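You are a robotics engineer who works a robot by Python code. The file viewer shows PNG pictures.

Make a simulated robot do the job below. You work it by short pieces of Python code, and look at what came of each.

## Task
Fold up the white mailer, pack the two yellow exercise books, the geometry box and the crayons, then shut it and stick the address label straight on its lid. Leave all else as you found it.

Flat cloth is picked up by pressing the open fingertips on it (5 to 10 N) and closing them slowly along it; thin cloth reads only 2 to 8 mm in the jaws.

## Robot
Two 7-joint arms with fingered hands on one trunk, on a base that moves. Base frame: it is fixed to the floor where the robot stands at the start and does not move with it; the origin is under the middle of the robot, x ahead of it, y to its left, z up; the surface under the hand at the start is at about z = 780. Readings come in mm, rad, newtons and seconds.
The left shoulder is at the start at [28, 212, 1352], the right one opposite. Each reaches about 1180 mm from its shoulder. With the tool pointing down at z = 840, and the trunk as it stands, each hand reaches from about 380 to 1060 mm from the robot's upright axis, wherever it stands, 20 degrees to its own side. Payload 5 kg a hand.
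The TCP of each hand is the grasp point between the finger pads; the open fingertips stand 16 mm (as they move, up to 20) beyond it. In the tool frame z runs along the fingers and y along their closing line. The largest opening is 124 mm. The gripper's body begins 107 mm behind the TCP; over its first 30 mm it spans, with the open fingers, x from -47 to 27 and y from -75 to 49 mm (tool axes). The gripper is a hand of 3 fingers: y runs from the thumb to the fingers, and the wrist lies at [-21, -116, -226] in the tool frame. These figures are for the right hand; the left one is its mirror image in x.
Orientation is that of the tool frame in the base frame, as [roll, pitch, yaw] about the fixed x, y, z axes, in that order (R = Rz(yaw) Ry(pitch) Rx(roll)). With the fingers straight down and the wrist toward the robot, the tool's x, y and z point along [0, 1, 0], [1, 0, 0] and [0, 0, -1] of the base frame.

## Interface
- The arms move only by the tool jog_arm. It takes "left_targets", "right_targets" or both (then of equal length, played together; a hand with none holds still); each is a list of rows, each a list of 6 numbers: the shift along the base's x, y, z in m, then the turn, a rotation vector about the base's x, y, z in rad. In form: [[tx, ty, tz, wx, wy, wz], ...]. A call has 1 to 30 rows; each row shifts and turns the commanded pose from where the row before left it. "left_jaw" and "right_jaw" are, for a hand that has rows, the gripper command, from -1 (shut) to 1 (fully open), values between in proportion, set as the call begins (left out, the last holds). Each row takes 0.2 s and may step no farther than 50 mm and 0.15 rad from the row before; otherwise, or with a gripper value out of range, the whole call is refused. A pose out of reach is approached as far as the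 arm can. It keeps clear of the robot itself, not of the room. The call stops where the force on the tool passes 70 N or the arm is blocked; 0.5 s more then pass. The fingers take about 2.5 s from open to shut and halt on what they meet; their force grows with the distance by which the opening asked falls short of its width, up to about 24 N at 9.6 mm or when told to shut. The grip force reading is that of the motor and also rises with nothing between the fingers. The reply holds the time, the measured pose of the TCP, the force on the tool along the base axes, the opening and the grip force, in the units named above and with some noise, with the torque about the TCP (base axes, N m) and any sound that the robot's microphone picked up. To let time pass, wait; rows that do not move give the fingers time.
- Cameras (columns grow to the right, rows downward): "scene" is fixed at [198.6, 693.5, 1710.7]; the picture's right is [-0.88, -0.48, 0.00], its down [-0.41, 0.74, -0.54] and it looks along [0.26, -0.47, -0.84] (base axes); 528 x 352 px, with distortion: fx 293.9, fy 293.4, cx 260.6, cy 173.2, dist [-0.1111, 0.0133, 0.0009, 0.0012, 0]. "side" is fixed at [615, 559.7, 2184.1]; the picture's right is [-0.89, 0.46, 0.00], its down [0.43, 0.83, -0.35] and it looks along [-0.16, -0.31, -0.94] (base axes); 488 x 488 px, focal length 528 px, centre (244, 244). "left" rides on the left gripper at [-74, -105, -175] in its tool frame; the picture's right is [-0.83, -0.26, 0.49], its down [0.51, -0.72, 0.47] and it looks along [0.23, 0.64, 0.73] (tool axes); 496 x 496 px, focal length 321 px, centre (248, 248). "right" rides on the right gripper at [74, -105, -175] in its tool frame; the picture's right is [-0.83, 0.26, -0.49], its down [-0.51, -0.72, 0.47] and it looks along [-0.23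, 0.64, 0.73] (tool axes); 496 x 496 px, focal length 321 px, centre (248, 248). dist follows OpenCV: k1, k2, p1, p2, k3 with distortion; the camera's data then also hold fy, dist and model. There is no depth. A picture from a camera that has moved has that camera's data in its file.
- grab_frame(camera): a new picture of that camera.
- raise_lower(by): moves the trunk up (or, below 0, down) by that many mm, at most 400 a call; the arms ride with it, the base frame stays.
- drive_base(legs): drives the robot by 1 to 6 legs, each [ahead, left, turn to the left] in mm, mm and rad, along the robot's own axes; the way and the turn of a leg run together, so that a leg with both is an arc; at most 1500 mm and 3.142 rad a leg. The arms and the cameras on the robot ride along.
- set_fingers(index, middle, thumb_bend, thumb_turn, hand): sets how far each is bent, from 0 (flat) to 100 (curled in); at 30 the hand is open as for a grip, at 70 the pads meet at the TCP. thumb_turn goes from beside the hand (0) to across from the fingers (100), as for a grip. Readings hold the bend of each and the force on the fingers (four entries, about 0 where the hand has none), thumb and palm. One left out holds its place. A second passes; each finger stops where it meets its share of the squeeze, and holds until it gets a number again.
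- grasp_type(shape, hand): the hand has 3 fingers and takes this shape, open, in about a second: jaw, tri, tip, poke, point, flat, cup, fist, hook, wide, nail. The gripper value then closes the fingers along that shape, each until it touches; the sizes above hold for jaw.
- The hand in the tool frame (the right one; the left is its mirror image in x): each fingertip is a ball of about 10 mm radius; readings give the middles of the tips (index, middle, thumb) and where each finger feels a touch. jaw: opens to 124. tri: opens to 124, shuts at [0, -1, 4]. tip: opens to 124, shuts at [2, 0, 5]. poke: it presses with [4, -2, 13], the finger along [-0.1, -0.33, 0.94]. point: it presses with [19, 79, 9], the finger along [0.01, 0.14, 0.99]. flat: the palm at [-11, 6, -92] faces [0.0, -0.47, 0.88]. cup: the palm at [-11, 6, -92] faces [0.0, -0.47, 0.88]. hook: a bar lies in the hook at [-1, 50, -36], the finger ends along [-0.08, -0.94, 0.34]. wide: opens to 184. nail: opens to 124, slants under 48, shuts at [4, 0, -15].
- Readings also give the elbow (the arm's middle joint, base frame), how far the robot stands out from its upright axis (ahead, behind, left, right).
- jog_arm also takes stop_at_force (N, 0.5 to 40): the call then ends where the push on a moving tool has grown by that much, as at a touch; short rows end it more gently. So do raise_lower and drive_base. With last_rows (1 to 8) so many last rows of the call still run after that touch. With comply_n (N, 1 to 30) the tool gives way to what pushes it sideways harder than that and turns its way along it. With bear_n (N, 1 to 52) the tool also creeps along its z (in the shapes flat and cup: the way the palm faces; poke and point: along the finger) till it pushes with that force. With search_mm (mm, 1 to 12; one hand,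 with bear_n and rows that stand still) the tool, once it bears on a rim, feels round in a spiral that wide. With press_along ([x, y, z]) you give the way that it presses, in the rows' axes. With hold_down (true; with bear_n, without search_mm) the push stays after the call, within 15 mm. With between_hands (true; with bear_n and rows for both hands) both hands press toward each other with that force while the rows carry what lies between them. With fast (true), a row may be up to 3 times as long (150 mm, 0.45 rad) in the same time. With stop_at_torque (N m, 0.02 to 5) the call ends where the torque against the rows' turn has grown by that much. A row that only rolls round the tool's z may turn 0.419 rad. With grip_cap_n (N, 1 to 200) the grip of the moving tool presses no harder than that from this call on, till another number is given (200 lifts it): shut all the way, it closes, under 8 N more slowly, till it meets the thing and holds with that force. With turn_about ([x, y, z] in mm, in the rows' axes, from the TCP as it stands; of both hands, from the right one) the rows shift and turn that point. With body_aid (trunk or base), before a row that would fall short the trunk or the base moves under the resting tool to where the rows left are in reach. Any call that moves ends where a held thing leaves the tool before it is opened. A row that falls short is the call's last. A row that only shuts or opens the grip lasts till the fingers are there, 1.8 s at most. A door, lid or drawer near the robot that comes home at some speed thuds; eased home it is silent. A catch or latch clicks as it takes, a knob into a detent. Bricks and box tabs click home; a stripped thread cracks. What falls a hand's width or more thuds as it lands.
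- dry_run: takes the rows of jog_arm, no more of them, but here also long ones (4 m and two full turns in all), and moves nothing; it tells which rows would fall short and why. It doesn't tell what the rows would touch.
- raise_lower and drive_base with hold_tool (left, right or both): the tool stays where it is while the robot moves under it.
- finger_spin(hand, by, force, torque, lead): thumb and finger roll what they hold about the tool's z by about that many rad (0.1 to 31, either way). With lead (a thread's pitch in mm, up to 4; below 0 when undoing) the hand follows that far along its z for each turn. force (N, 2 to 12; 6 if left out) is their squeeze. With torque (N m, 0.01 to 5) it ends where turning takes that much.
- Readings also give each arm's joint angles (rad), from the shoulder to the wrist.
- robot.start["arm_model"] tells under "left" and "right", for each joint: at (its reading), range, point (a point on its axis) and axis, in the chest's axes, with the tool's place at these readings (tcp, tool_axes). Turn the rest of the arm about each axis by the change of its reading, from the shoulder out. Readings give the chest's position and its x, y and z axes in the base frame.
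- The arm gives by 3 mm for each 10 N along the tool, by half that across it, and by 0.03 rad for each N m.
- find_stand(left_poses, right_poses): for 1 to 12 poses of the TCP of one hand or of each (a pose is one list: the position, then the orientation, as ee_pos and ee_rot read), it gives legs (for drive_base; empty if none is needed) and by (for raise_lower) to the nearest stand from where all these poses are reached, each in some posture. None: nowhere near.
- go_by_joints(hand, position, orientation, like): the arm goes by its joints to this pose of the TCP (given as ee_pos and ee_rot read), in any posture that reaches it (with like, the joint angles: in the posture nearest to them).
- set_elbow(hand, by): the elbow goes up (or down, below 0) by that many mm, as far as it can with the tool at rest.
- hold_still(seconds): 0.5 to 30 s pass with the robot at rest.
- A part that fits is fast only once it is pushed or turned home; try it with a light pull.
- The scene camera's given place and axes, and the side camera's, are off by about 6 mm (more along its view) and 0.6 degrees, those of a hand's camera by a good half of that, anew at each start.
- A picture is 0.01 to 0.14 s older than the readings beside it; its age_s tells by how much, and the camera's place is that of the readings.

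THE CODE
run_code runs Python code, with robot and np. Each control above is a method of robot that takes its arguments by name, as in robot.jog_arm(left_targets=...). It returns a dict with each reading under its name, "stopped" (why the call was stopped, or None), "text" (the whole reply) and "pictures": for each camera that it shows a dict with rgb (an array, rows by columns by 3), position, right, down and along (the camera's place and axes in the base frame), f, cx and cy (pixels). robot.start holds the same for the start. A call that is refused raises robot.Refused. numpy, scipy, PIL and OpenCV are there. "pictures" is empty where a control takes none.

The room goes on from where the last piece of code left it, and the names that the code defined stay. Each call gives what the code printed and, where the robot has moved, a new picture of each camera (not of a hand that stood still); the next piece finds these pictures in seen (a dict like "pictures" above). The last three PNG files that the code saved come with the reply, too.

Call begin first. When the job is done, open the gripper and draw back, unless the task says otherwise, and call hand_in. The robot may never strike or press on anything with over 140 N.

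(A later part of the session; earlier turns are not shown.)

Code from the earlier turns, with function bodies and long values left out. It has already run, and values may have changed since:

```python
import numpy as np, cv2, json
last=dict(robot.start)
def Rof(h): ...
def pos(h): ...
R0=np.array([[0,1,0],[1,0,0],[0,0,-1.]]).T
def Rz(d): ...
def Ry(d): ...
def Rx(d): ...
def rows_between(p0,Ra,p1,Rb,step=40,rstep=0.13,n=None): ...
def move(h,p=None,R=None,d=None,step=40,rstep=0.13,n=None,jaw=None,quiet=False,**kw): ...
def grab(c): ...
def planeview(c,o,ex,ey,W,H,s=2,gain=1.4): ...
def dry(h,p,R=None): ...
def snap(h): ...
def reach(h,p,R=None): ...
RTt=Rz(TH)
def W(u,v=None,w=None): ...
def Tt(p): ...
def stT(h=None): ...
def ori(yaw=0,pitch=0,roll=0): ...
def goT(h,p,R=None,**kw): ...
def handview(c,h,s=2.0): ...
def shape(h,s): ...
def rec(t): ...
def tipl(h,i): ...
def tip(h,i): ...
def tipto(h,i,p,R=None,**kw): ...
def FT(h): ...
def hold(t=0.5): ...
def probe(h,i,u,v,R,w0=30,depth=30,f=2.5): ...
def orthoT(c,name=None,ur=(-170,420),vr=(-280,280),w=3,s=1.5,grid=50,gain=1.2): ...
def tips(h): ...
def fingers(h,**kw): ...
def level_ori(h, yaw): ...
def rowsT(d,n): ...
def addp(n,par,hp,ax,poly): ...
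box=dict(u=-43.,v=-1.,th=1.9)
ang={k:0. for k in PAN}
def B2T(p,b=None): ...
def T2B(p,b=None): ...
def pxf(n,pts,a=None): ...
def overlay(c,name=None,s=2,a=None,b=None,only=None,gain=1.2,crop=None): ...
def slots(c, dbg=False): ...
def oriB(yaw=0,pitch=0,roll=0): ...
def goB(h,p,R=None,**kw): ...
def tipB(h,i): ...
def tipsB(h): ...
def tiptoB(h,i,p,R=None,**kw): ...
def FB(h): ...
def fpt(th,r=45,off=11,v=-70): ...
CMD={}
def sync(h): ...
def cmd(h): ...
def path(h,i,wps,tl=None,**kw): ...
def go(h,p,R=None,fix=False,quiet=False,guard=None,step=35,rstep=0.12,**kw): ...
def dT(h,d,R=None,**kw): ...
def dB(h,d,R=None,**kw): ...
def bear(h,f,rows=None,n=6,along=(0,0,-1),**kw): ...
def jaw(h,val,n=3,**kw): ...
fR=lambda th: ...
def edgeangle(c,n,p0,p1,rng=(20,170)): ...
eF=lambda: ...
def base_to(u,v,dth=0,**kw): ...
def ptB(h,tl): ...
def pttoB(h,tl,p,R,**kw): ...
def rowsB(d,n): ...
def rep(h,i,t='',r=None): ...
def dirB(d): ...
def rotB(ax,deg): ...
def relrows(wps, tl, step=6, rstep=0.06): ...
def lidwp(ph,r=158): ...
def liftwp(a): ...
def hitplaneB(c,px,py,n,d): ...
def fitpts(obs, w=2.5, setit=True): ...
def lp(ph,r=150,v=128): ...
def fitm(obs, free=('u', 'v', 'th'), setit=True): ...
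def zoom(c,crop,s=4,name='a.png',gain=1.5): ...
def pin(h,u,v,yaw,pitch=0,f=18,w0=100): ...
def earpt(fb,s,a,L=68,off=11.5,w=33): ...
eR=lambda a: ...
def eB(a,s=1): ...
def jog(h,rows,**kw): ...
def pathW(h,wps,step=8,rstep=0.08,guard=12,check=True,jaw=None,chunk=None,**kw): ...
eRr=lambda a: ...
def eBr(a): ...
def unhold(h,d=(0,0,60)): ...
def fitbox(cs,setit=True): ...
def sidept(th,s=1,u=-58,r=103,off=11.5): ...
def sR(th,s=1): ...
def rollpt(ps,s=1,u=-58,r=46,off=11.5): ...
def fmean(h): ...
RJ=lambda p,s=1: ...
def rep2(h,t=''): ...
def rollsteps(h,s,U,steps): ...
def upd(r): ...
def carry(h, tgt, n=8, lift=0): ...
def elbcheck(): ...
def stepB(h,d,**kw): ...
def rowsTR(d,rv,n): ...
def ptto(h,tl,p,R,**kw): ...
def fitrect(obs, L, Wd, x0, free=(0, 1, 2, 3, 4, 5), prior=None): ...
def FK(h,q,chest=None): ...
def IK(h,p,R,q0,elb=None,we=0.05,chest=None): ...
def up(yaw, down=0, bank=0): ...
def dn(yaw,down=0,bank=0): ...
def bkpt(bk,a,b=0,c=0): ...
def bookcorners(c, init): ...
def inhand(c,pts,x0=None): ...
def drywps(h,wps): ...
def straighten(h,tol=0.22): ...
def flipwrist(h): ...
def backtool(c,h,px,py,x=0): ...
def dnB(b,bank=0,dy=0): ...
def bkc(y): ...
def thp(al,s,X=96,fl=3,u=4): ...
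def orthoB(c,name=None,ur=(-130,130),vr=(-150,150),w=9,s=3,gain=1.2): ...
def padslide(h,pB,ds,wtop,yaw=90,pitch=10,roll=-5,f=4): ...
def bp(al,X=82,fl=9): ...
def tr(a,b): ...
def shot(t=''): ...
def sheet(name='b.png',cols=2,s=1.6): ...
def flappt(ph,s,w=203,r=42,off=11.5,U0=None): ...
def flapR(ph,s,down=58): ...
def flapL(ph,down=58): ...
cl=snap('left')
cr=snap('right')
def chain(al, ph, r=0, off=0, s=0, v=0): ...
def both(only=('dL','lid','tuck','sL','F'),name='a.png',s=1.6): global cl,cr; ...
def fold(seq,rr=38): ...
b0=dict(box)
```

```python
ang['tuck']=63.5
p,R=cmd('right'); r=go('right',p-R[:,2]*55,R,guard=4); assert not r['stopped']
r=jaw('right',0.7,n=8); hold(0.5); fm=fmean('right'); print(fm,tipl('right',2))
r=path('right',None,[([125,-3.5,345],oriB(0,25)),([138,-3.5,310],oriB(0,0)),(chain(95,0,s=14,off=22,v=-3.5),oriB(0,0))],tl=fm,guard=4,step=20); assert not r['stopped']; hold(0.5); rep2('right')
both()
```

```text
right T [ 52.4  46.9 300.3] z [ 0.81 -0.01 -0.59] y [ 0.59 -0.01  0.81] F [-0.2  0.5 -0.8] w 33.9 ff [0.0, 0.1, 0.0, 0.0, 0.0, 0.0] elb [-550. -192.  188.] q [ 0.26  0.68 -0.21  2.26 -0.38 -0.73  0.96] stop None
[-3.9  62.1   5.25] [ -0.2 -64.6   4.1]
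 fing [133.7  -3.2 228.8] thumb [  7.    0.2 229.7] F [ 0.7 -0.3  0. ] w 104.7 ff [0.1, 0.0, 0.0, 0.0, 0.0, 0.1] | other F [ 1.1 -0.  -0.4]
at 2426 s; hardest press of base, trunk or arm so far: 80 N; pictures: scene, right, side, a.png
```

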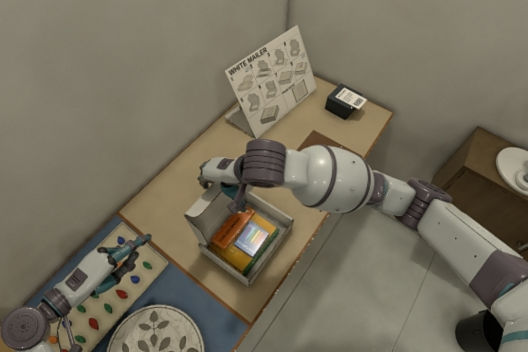

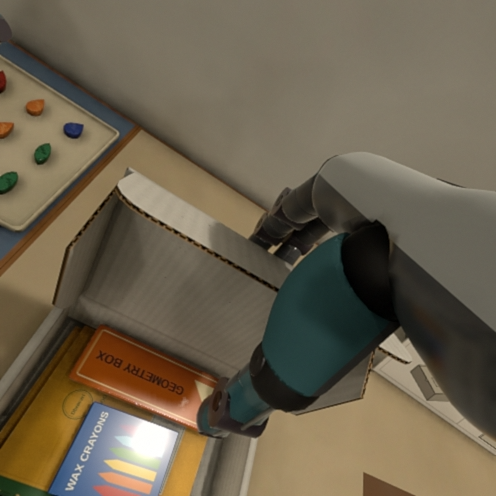

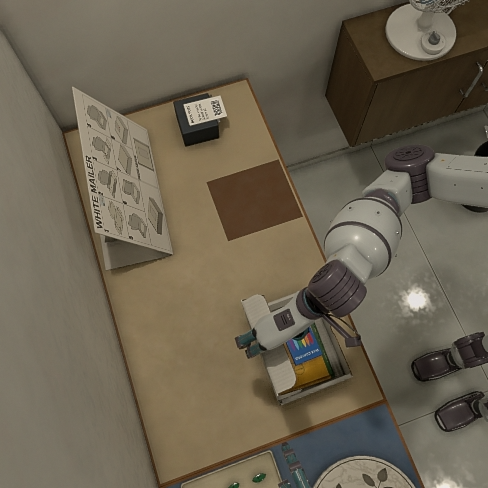

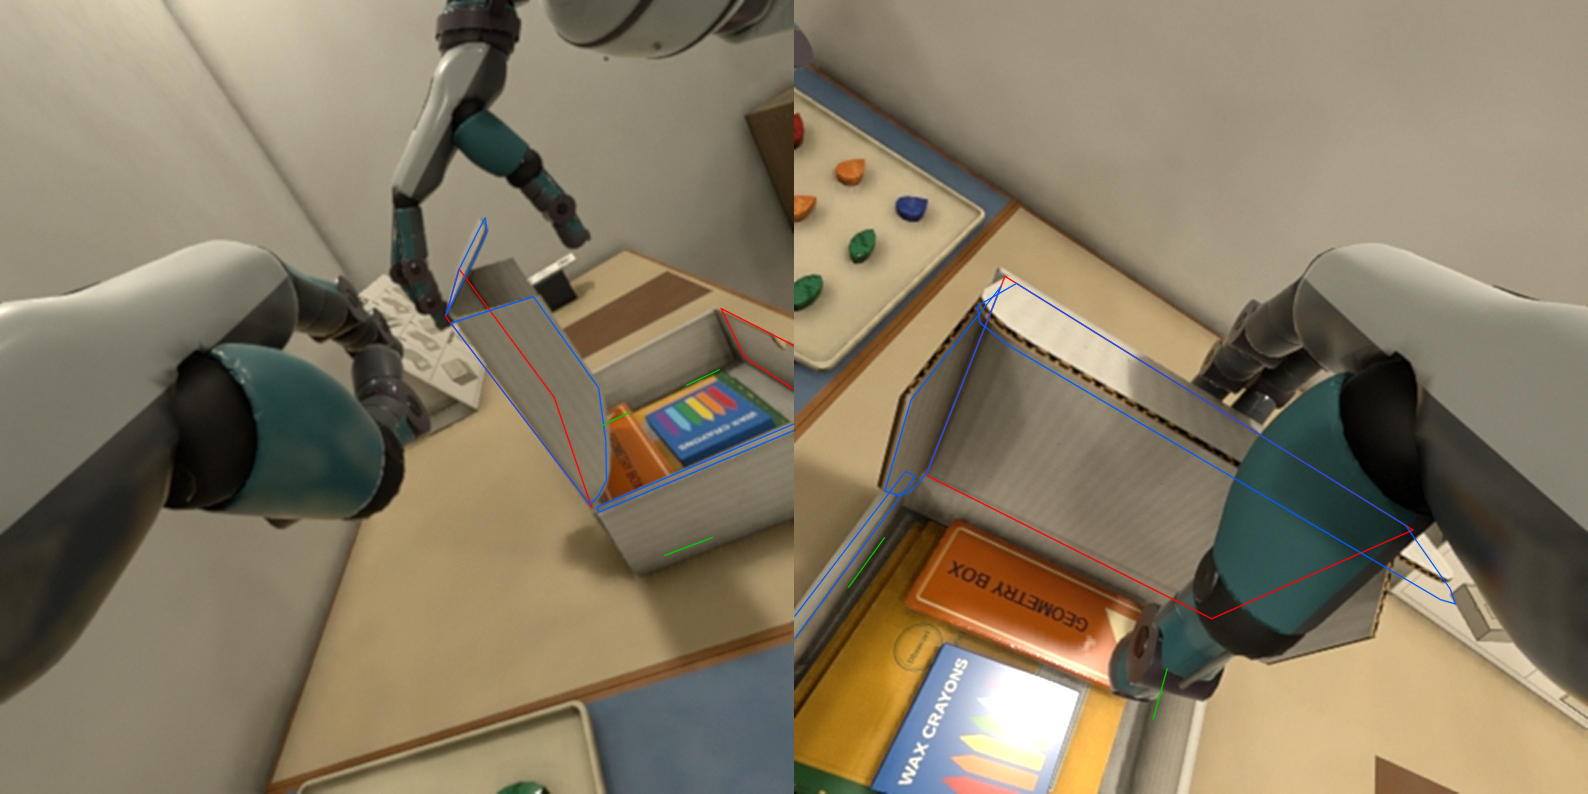

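```python
ang['tuck']=60
def lidto(seq):
    for a,s_,ps in seq:
        r=path('right',None,[(chain(a,0,s=s_,off=11.5,v=-3.5),oriB(0,ps))],tl=fm,guard=6,step=6); hold(0.5); rep2('right',str(a)); ang['lid']=91-a
        if r['stopped']: break
lidto([(90,15,0),(80,18,0),(70,22,0),(62,26,0),(55,29,0)])
both()
```

```text
90 fing [109.1  -6.4 231.1] thumb [-18.4  -2.9 231.6] F [ 1.3 -0.   0. ] w 104.9 ff [0.1, 0.2, 0.1, 0.0, 0.0, 0.0] | other F [-0.4  0.   0.2]
80 fing [ 80.3  -5.1 228.1] thumb [-46.4  -1.9 228.9] F [0. 0. 1.] w 104.8 ff [0.1, 0.8, 0.0, 0.0, 0.1, 0.0] | other F [-0.6 -0.1  0.2]
70 fing [ 54.2  -4.2 218.8] thumb [-72.1  -1.2 219.1] F [ 0.9 -0.2  0.6] w 104.8 ff [0.2, 1.2, 0.1, 0.0, 0.0, 0.1] | other F [-0.1 -0.  -0.3]
62 fing [ 33.2  -4.5 206.8] thumb [-93.2  -1.2 206.6] F [ 1.5 -0.6  1.7] w 106.5 ff [0.6, 1.3, 0.0, 0.1, 0.0, 0.0] | other F [-0.3 -0.6 -0.2]
55 fing [ 20.4  -3.5 197. ] thumb [-106.7   -1.   197.2] F [0.9 0.2 0.8] w 105.9 ff [0.4, 1.3, 0.1, 0.1, 0.1, 0.0] | other F [-0.6  0.3 -0.3]
at 2436 s; hardest press of base, trunk or arm so far: 80 N; pictures: scene, right, side, a.png
```

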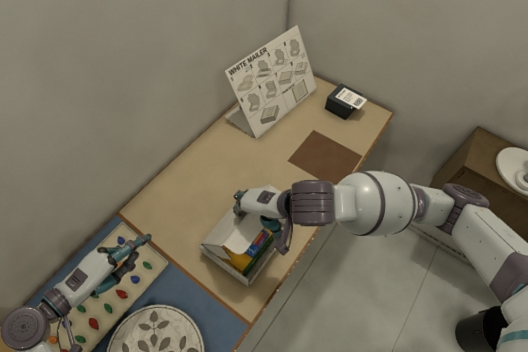

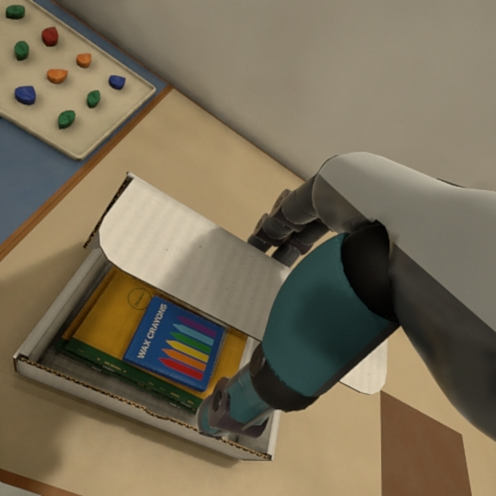

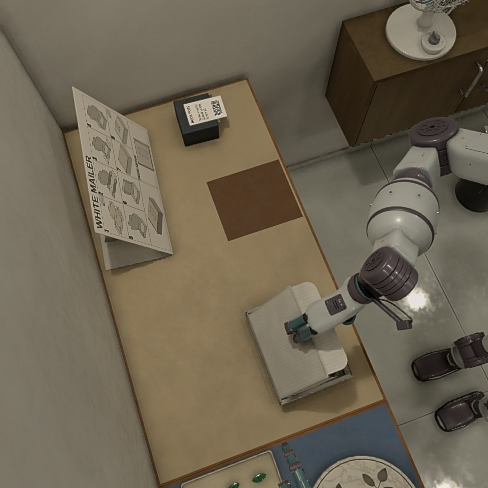

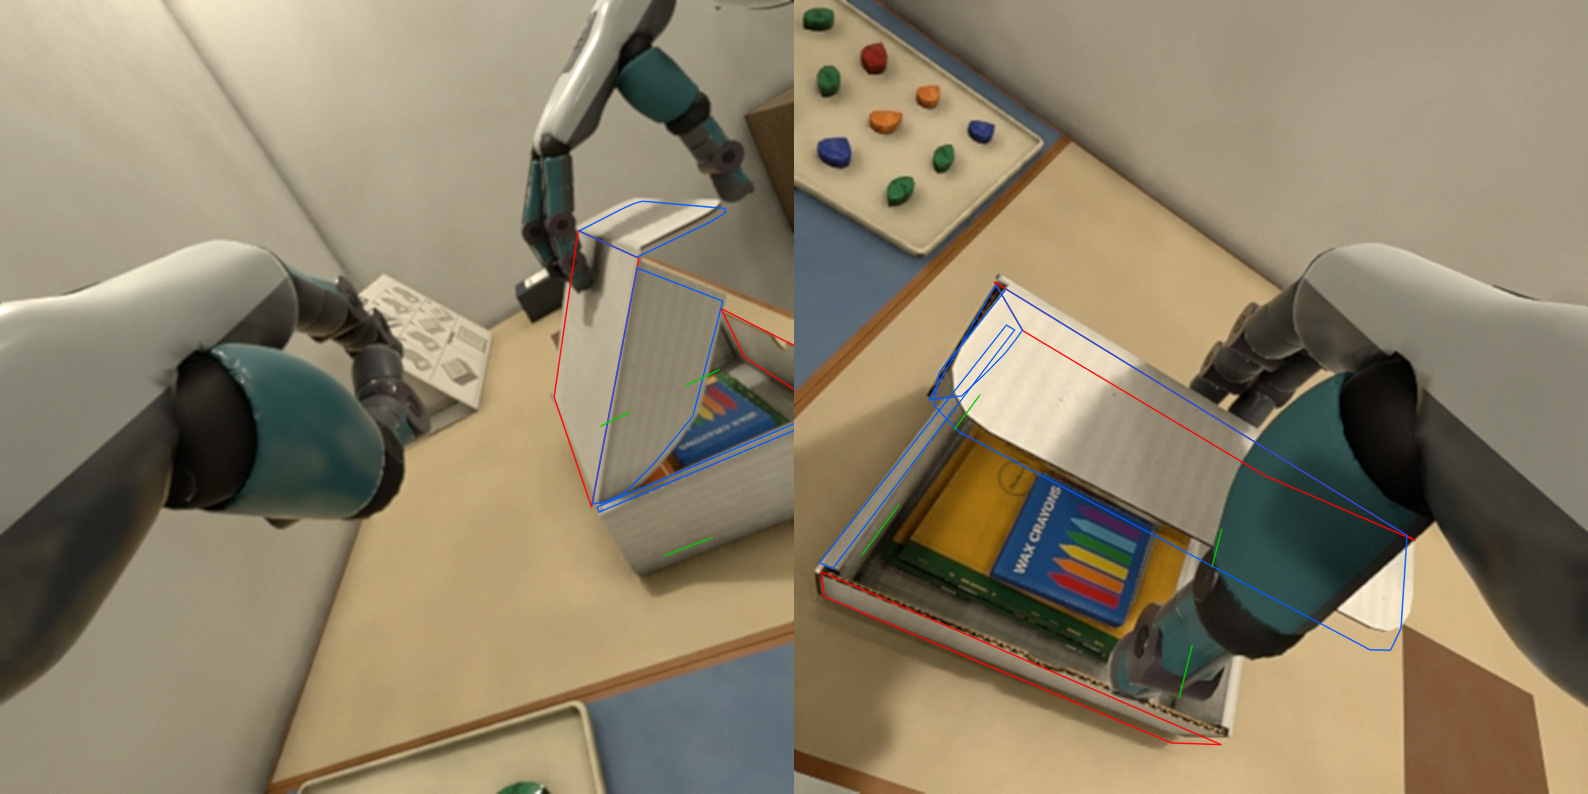

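```python
lidto([(47,33,0),(40,36,2),(34,38,4),(28,40,6)])
both()
zoom(cr,(0,150,496,496),2.6,'b.png',1.0)
zoom(cl,(320,180,496,380),4.5,'c.png',1.1)
```

```text
47 fing [  3.8  -5.2 183.9] thumb [-122.8   -1.7  184. ] F [0.9 1.  1.2] w 105.1 ff [0.6, 0.9, 0.1, 0.0, 0.1, 0.1] | other F [-0.4  0.5  0.2]
40 fing [ -8.2  -4.2 166.4] thumb [-134.9   -1.1  162.7] F [ 0.5 -1.1  0. ] w 105.3 ff [0.4, 0.9, 0.0, 0.1, 0.0, 0.0] | other F [-1.2 -0.6 -0.3]
34 fing [-16.8  -4.6 154.2] thumb [-143.3   -1.7  146.1] F [0.4 0.2 1.5] w 106.5 ff [0.7, 0.8, 0.0, 0.0, 0.1, 0.0] | other F [ 0.2  0.4 -0.3]
28 fing [-24.1  -4.4 140.8] thumb [-150.    -1.6  128.8] F [-0.2  0.3  0.7] w 105.9 ff [0.7, 0.7, 0.0, 0.0, 0.0, 0.1] | other F [-0.2  0.2  0.4]
at 2443 s; hardest press of base, trunk or arm so far: 80 N; pictures: scene, right, side, a.png, b.png, c.png
```

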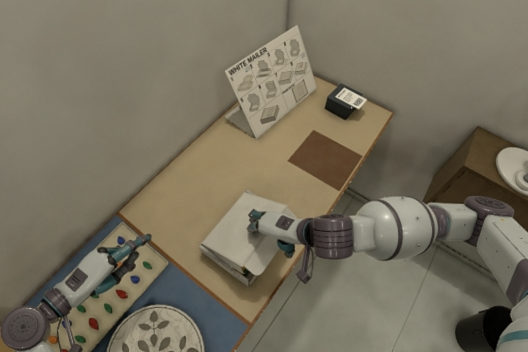

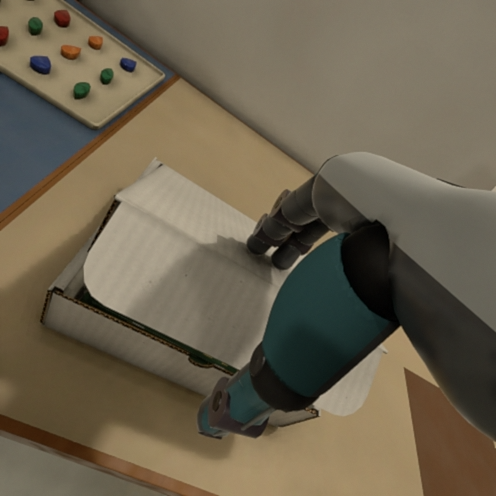

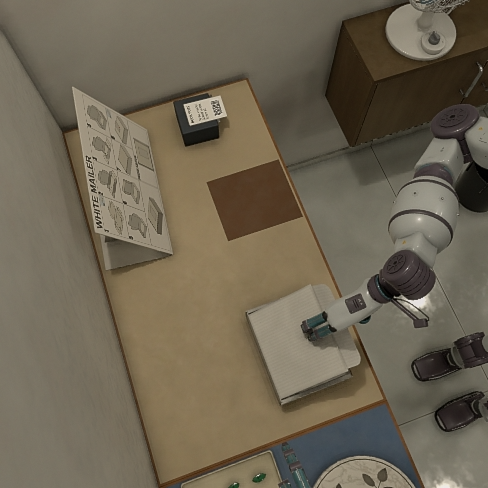

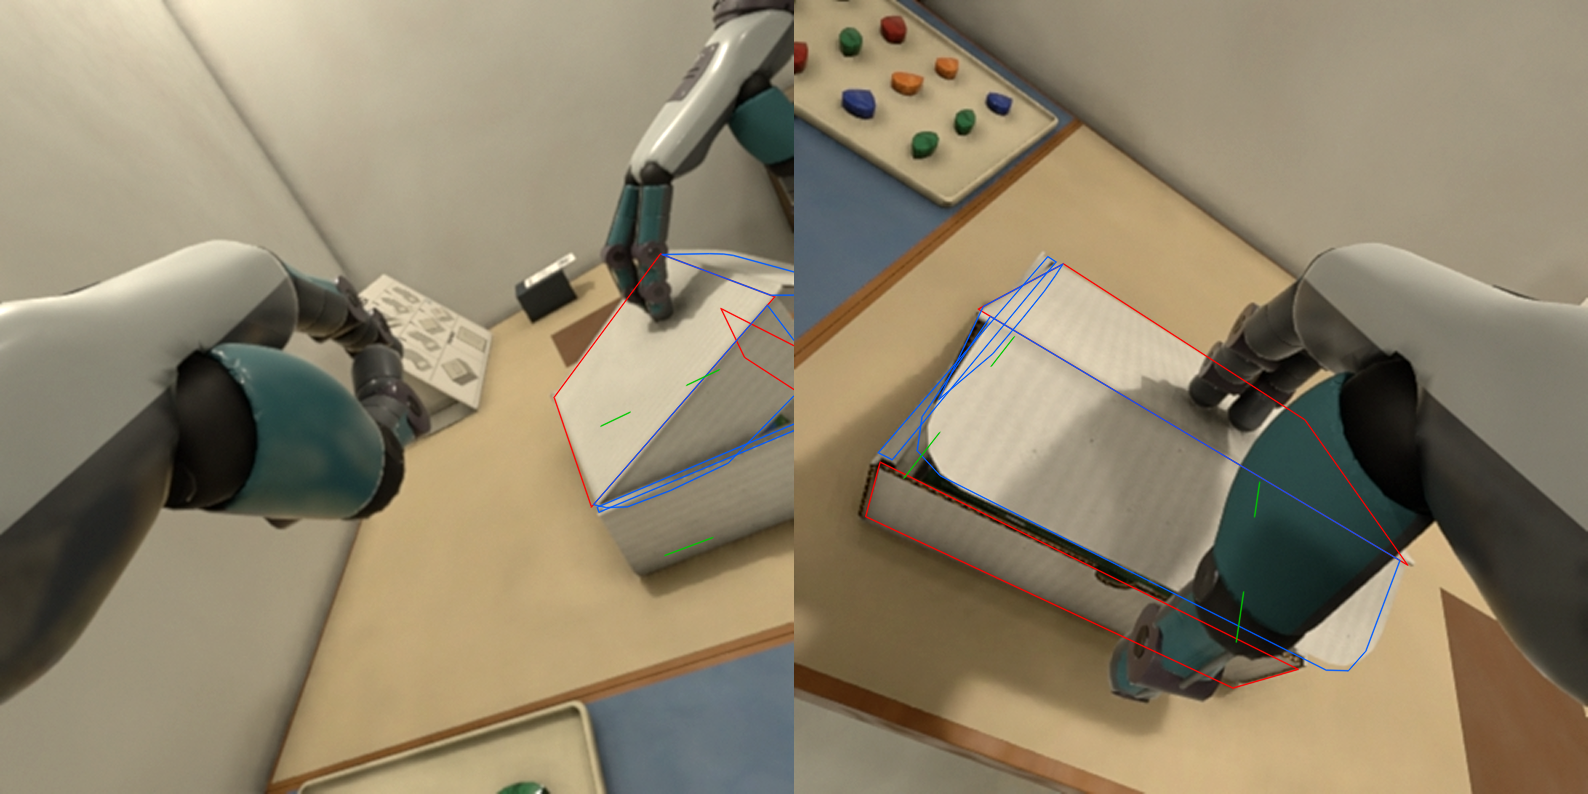

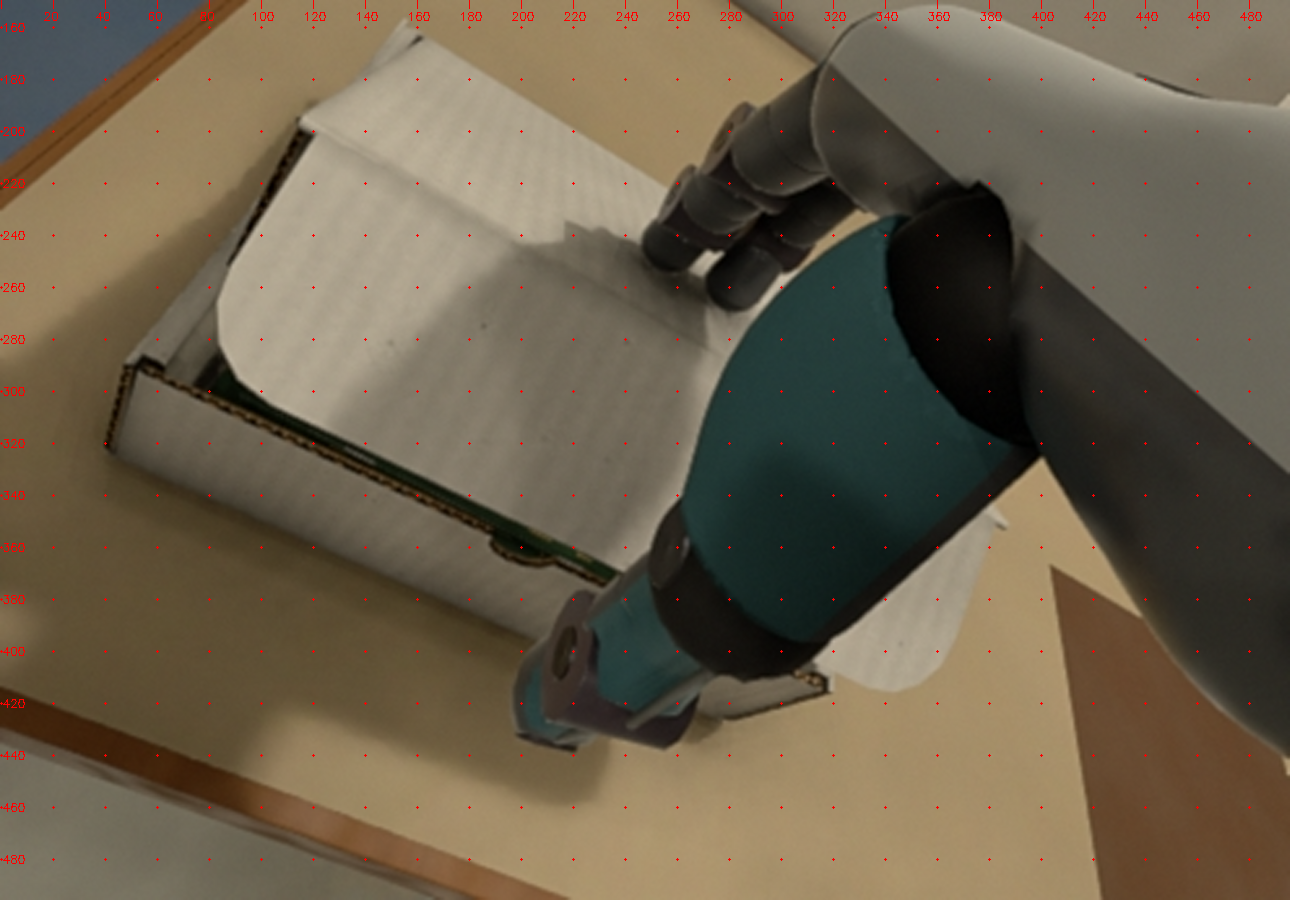

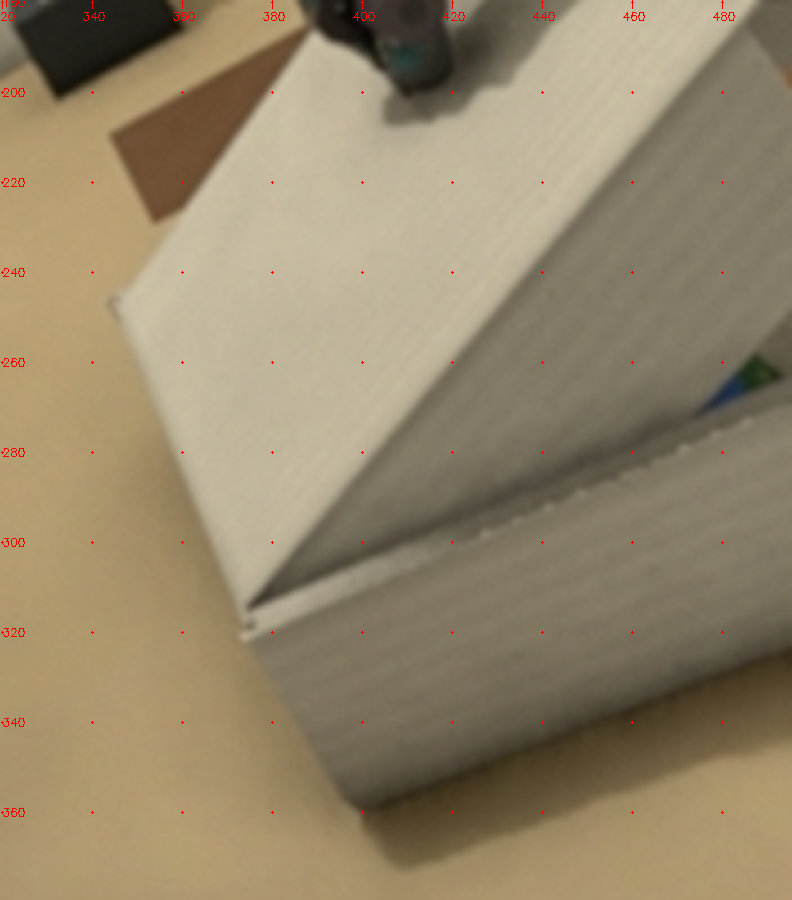

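```python
obs=[(cr,49,290,'F',(-157.5,121)),(cr,318,414,'F',(-157.5,-121)),(cr,42,323,'base',(-96,122)),(cr,155,157,'oL',(96,185.5)),(cl,373.5,321,'oL',(96,185.5)),(cl,400,360,'base',(96,123)),(cl,344,245,'oR',(96,-185.5)),(cr,115.5,196,'lid',(341,111)),(cr,387,352,'lid',(341,-111))]
fitm(obs,free=('u','v','th','lid'))
r=path('left',0,[([170,215,230],dn(-85,70,0))],guard=6,step=25); assert not r['stopped']
shape('left','jaw'); hold(2); CMD.pop('left',None); r=jaw('left',1,n=4); print(last['left_fingertips'],[tipl('left',i) for i in range(3)])
Rb=RTt@Rz(box['th'])@Ry(6)@Rz(-87.2)@R0; print(np.round(RTt.T@Rb,2))
print(drywps('left',[(W(B2T([150,0,160])),Rb),(W(B2T([125,0,48])),Rb)]))
print(IK('left',W(B2T([116,0,48])),Rb,np.array(last['left_joint angles'])))
```

```text
fit {'u': 11.3, 'v': 49.4, 'th': 0.4, 'lid': 62.9} res [ 1.9  1.1  0.1  2.2 -1.9  2.5  1.7  1.1 -0.3  0.3 -2.5  0.7 -0.4  1.4 -0.6 -0.6 -2.8 -2.1]
[[-8.0, 72.4, 3.4], [16.0, 70.9, 5.3], [-0.2, -72.4, 2.3]] [array([-8. , 72.4,  3.4]), array([16. , 70.9,  5.3]), array([ -0.2, -72.4,   2.3])]
[[ 0.99  0.06 -0.1 ]
 [ 0.06 -1.   -0.  ]
 [-0.1  -0.01 -0.99]]
6
every row is in reach
left fingertips at the last pose, as now bent (base frame): [[506.0, 333.0, 824.0], [530.0, 333.0, 821.0], [524.0, 478.0, 826.0]]
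(array([ 1.29192746, -0.13404068, -1.0912017 ,  0.69360908,  1.39427346, -1.12210113, -0.92247944]), {'err': 0.0, 'rerr': 0.0, 'elbow': array([-181.,  435.,  338.]), 'wrist': array([165., 167., 271.])})
at 2450 s; hardest press of base, trunk or arm so far: 80 N; pictures: scene, left, side
```

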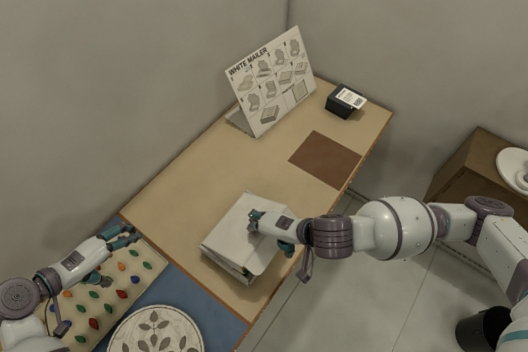

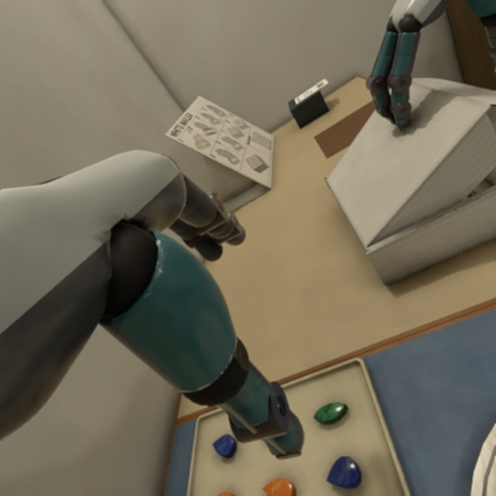

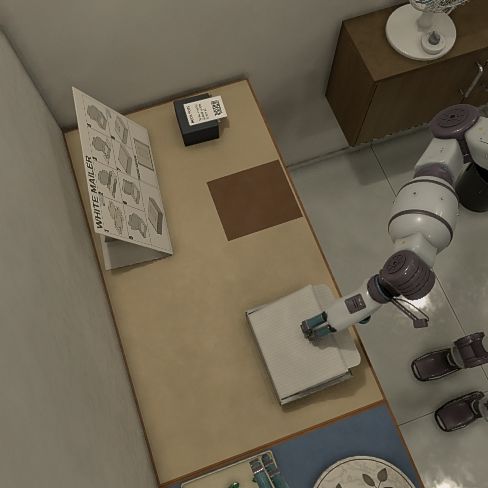

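```python
r=goB('left',[155,0,170],Rb,guard=6); assert not r['stopped']
r=goB('left',[135,0,48],Rb,guard=4,fix=True); assert not r['stopped']
print(tipsB('left'))
t=tipsB('left'); du=108.5-min(t[0,0],t[2,0]-1.5)
r=dB('left',[du,0,0],guard=3); print(tipsB('left'),last['left_finger forces'])
both()
```

```text
left T [164.9  50.3 169.6] z [-0.1  -0.01 -0.99] y [ 0.06 -1.    0.01] F [-0.  -0.4 -0.9] w 119.1 ff [0.1, 0.1, 0.0, 0.1, 0.0, 0.0] elb [-147.  439.  413.] q [ 1.47 -0.12 -1.18  0.7   1.57 -1.18 -0.86] stop None
left T [144.7  49.4  49.9] z [-0.1  -0.   -0.99] y [ 0.05 -1.   -0.  ] F [-0.6  0.  -0.6] w 119.1 ff [0.0, 0.0, 0.0, 0.1, 0.0, 0.0] elb [-162.  413.  386.] q [ 1.42 -0.17 -1.4   0.53  1.78 -1.03 -1.03] stop None
[[128.7 -72.6  46.3]
 [151.9 -71.1  42.7]
 [129.7  71.3  47.9]]
left T [126.2  49.   48.6] z [-0.1  -0.   -0.99] y [ 0.05 -1.   -0.  ] F [-0.3  0.1 -1.1] w 119.1 ff [0.0, 0.0, 0.0, 0.1, 0.1, 0.0] elb [-162.  447.  373.] q [ 1.4  -0.1  -1.42  0.69  1.74 -1.   -0.93] stop None
[[110.2 -72.8  45. ]
 [133.3 -71.3  41.4]
 [111.2  71.1  46.6]] [0.0, 0.0, 0.0, 0.1, 0.1, 0.0]
at 2472 s; hardest press of base, trunk or arm so far: 80 N; pictures: scene, left, side, a.png
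```

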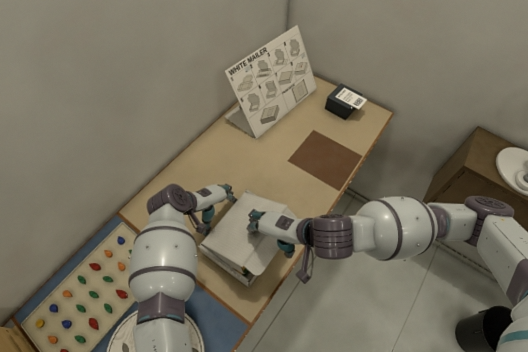

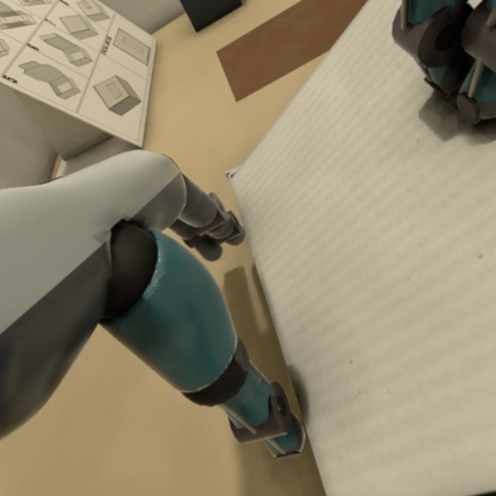

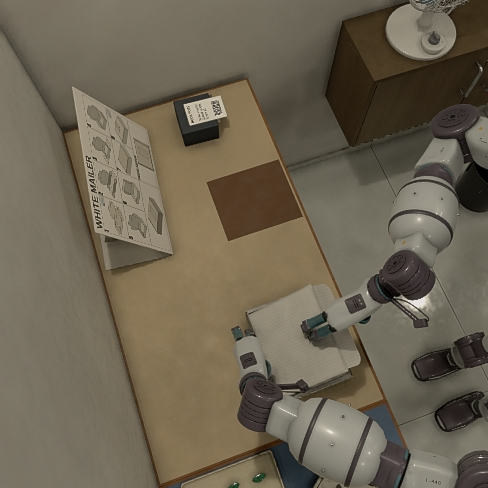

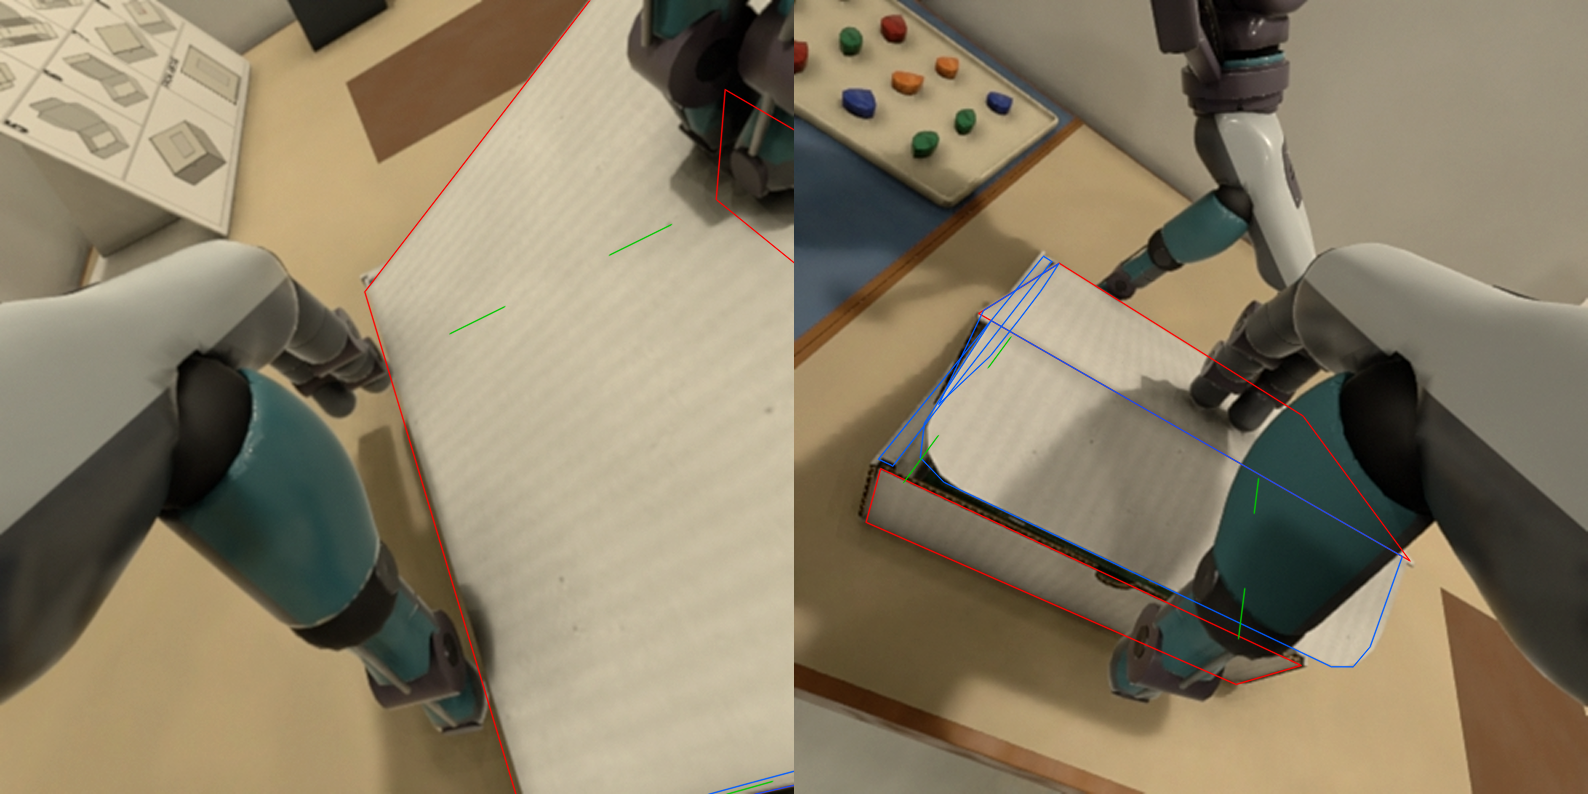

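```python
from scipy.optimize import brentq
def corner(al,ph,rr,tt,tf,off=11.5):
    T=chain(al,ph,rr,off); a=np.radians(al); n=np.array([np.sin(a),0,np.cos(a)]); H=np.array([96.1,0,64])
    def RB(ps): return Rz(-box['th'])@RTt.T@oriB(0,ps)
    f=lambda ps:(T+RB(ps)@(tf-tt)-H)@n-11.5
    ps=brentq(f,-30,70); return T-RB(ps)@tt,ps
def state():
    t=tipsB('right'); F=(t[0]+t[1])/2; H=np.array([96.1,0,64]); d=F-H; D=np.hypot(d[0],d[2])
    al=np.degrees(np.arctan2(d[2],-d[0])-np.arcsin(11.5/D)); C=chain(al,0,0); e=t[2]-C; E=np.hypot(e[0],e[2])
    ph=np.degrees(np.arctan2(-e[2],-e[0])+np.arcsin(11.5/E))+al
    tipx=chain(al,ph,59)
    print('al %.1f s %.0f ph %.1f r %.0f tip'%(al,183.5-np.sqrt(D*D-132),ph,np.sqrt(E*E-132)),tipx[[0,2]].round(1),'thumb',t[2][[0,2]],'ff',last['right_finger forces'],'F',FB('right').round(1),'| L',tipsB('left')[[0,2],0],last['left_finger forces'])
    return al,ph
tt=np.array([0,-33.,6]); tf=np.array([-3.8,31.5,7])
p,ps=corner(23,60,30,tt,tf); print(p,ps)
r=path('right',None,[(p,oriB(0,ps))],guard=6,step=5); hold(0.5); state()
r=jaw('right',-0.29,n=8); hold(0.5); print(last['right_fingertips']); al,ph=state()
ang['lid']=91-al; ang['tuck']=ph; both()
```

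```text
[-71.73187613  -0.         137.00317783] 7.353162292009137
al 30.4 s 57 ph 64.5 r 78 tip [-111.1  123.8] thumb [-133.3  122.6] ff [0.2, 0.3, 0.0, 0.0, 0.0, 0.0] F [-0.9  0.8  0.6] | L [110.3 111.3] [0.0, 0.0, 0.0, 0.1, 0.1, 0.0]
[[8.5, 57.3, 4.8], [-16.3, 58.9, 5.0], [-0.3, -44.9, 2.7]]
al 32.6 s 51 ph 75.2 r 61 tip [-102.   122.8] thumb [-111.3  129.9] ff [18.7, 6.6, 0.0, 0.0, 19.0, 0.1] F [ 4.7 -0.4  5.9] | L [110.1 111.1] [0.0, 0.0, 0.0, 0.0, 0.1, 0.0]
at 2477 s; hardest press of base, trunk or arm so far: 80 N; pictures: scene, right, side, a.png
```

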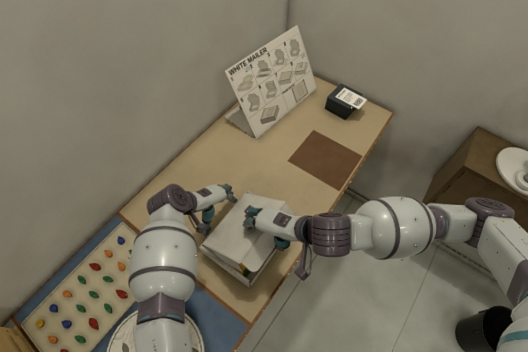

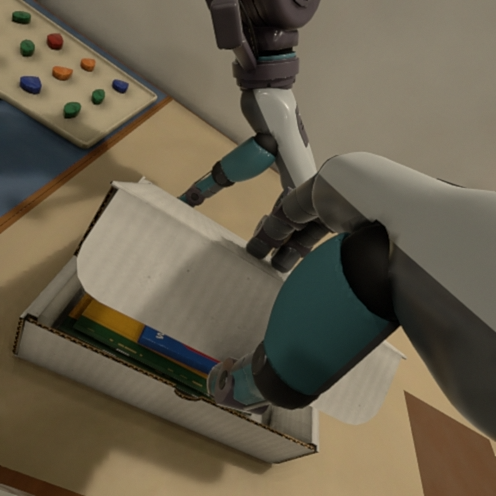

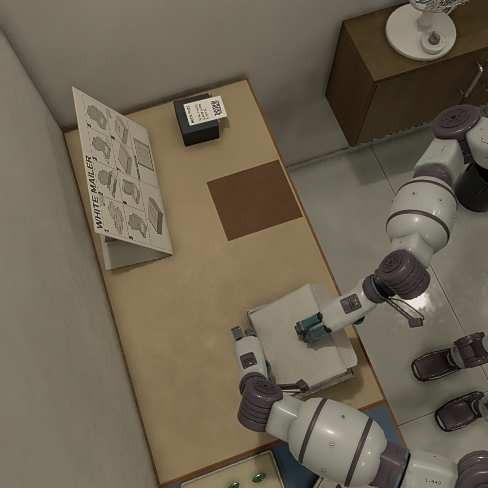

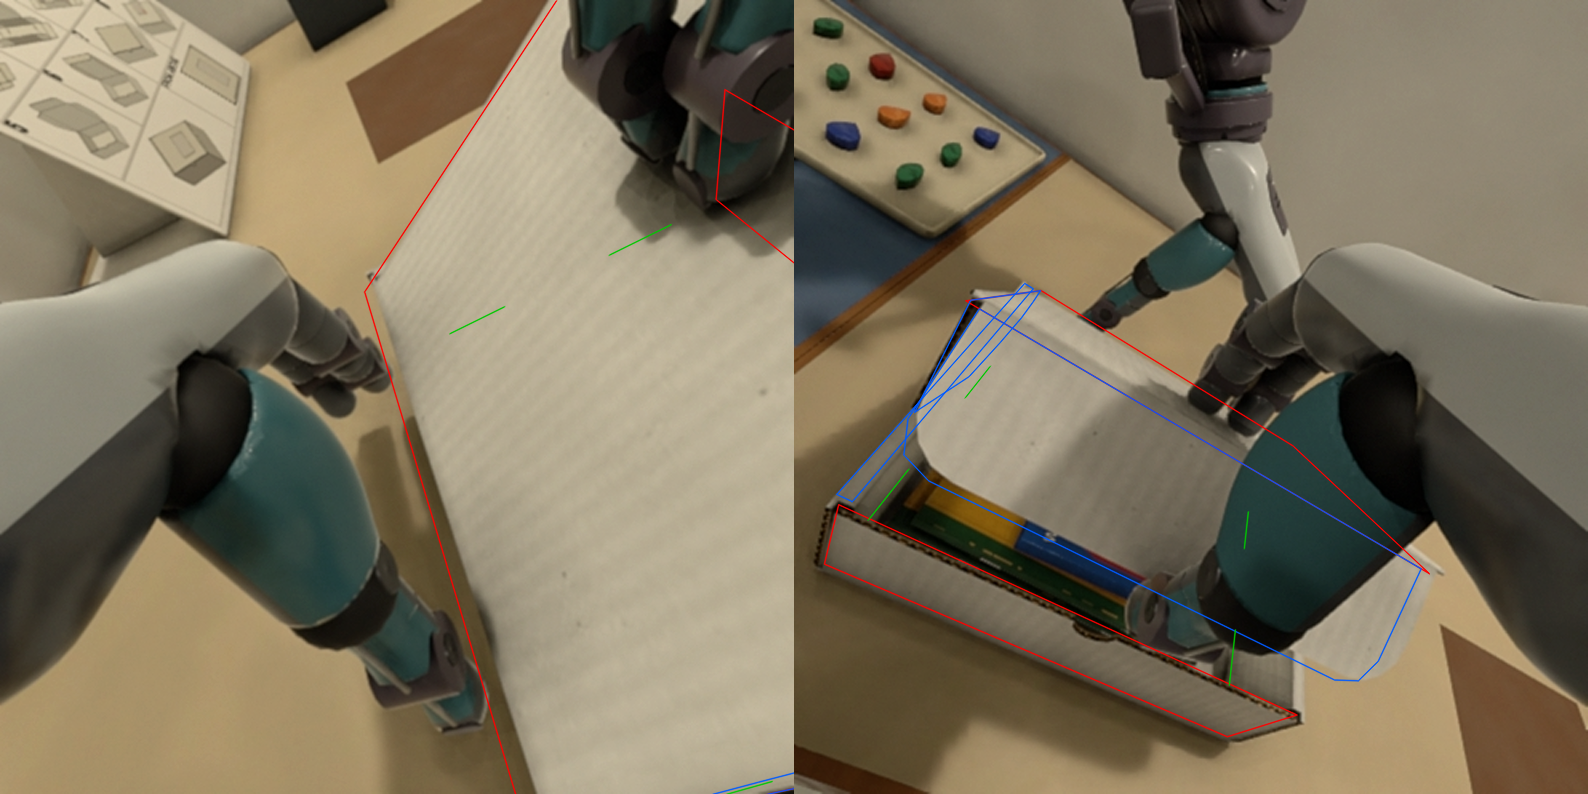

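```python
r=jaw('right',0.7,n=8); hold(0.5); al,ph=state(); ang['lid']=91-al; ang['tuck']=60
both(); zoom(cr,(0,150,496,496),2.6,'b.png',1.0)
def simclose(p,ps,ph=60):
    RB=Rz(-box['th'])@RTt.T@oriB(0,ps); o=[]
    for a,z in [(63,4.5),(55,5),(47,5.5),(40,6),(32,6)]:
        F=p+RB@np.array([0,a,z+1]); T=p+RB@np.array([0,-a-1,z-1]); d=F-np.array([96.1,0,64]); D=np.hypot(d[0],d[2])
        al=np.degrees(np.arctan2(d[2],-d[0])-np.arcsin(11.5/D)); C=chain(al,0,0); t=np.radians(180-al+ph); dd=np.array([np.cos(t),0,np.sin(t)]); n=np.array([dd[2],0,-dd[0]])
        o.append((round(al,1),round(183.5-D),round((T-C)@dd),round((T-C)@n,1)))
    print(p,ps,o)
simclose(np.array([-71.7,0,137]),7.35); simclose(np.array([-74,0,130]),0); simclose(np.array([-76,0,128]),2); simclose(np.array([-76,0,125]),3)
```

```text
al 34.8 s 55 ph 71.9 r 86 tip [-101.7  133.2] thumb [-129.8  126.3] ff [0.1, 0.7, 0.0, 0.0, 0.1, 0.0] F [0.2 0.1 0.1] | L [110.5 111.5] [0.1, 0.0, 0.0, 0.0, 0.1, 0.1]
[-71.7   0.  137. ] 7.35 [(np.float64(30.7), 54, 80, np.float64(7.4)), (np.float64(28.5), 49, 66, np.float64(10.3)), (np.float64(26.4), 43, 53, np.float64(12.0)), (np.float64(24.7), 38, 42, np.float64(12.4)), (np.float64(23.1), 31, 30, np.float64(12.1))]
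[-74   0 130] 0 [(np.float64(24.1), 60, 61, np.float64(29.0)), (np.float64(22.4), 54, 50, np.float64(28.0)), (np.float64(21.0), 47, 39, np.float64(26.2)), (np.float64(19.8), 41, 30, np.float64(24.0)), (np.float64(18.7), 33, 21, np.float64(20.9))]
[-76   0 128] 2 [(np.float64(23.8), 59, 64, np.float64(27.4)), (np.float64(22.1), 52, 52, np.float64(26.9)), (np.float64(20.6), 45, 41, np.float64(25.4)), (np.float64(19.3), 39, 32, np.float64(23.5)), (np.float64(18.2), 32, 22, np.float64(20.8))]
[-76   0 125] 3 [(np.float64(23.0), 60, 64, np.float64(26.2)), (np.float64(21.3), 53, 52, np.float64(25.7)), (np.float64(19.7), 46, 41, np.float64(24.4)), (np.float64(18.5), 40, 32, np.float64(22.5)), (np.float64(17.3), 33, 22, np.float64(19.8))]
at 2482 s; hardest press of base, trunk or arm so far: 80 N; pictures: scene, right, side, a.png, b.png
```

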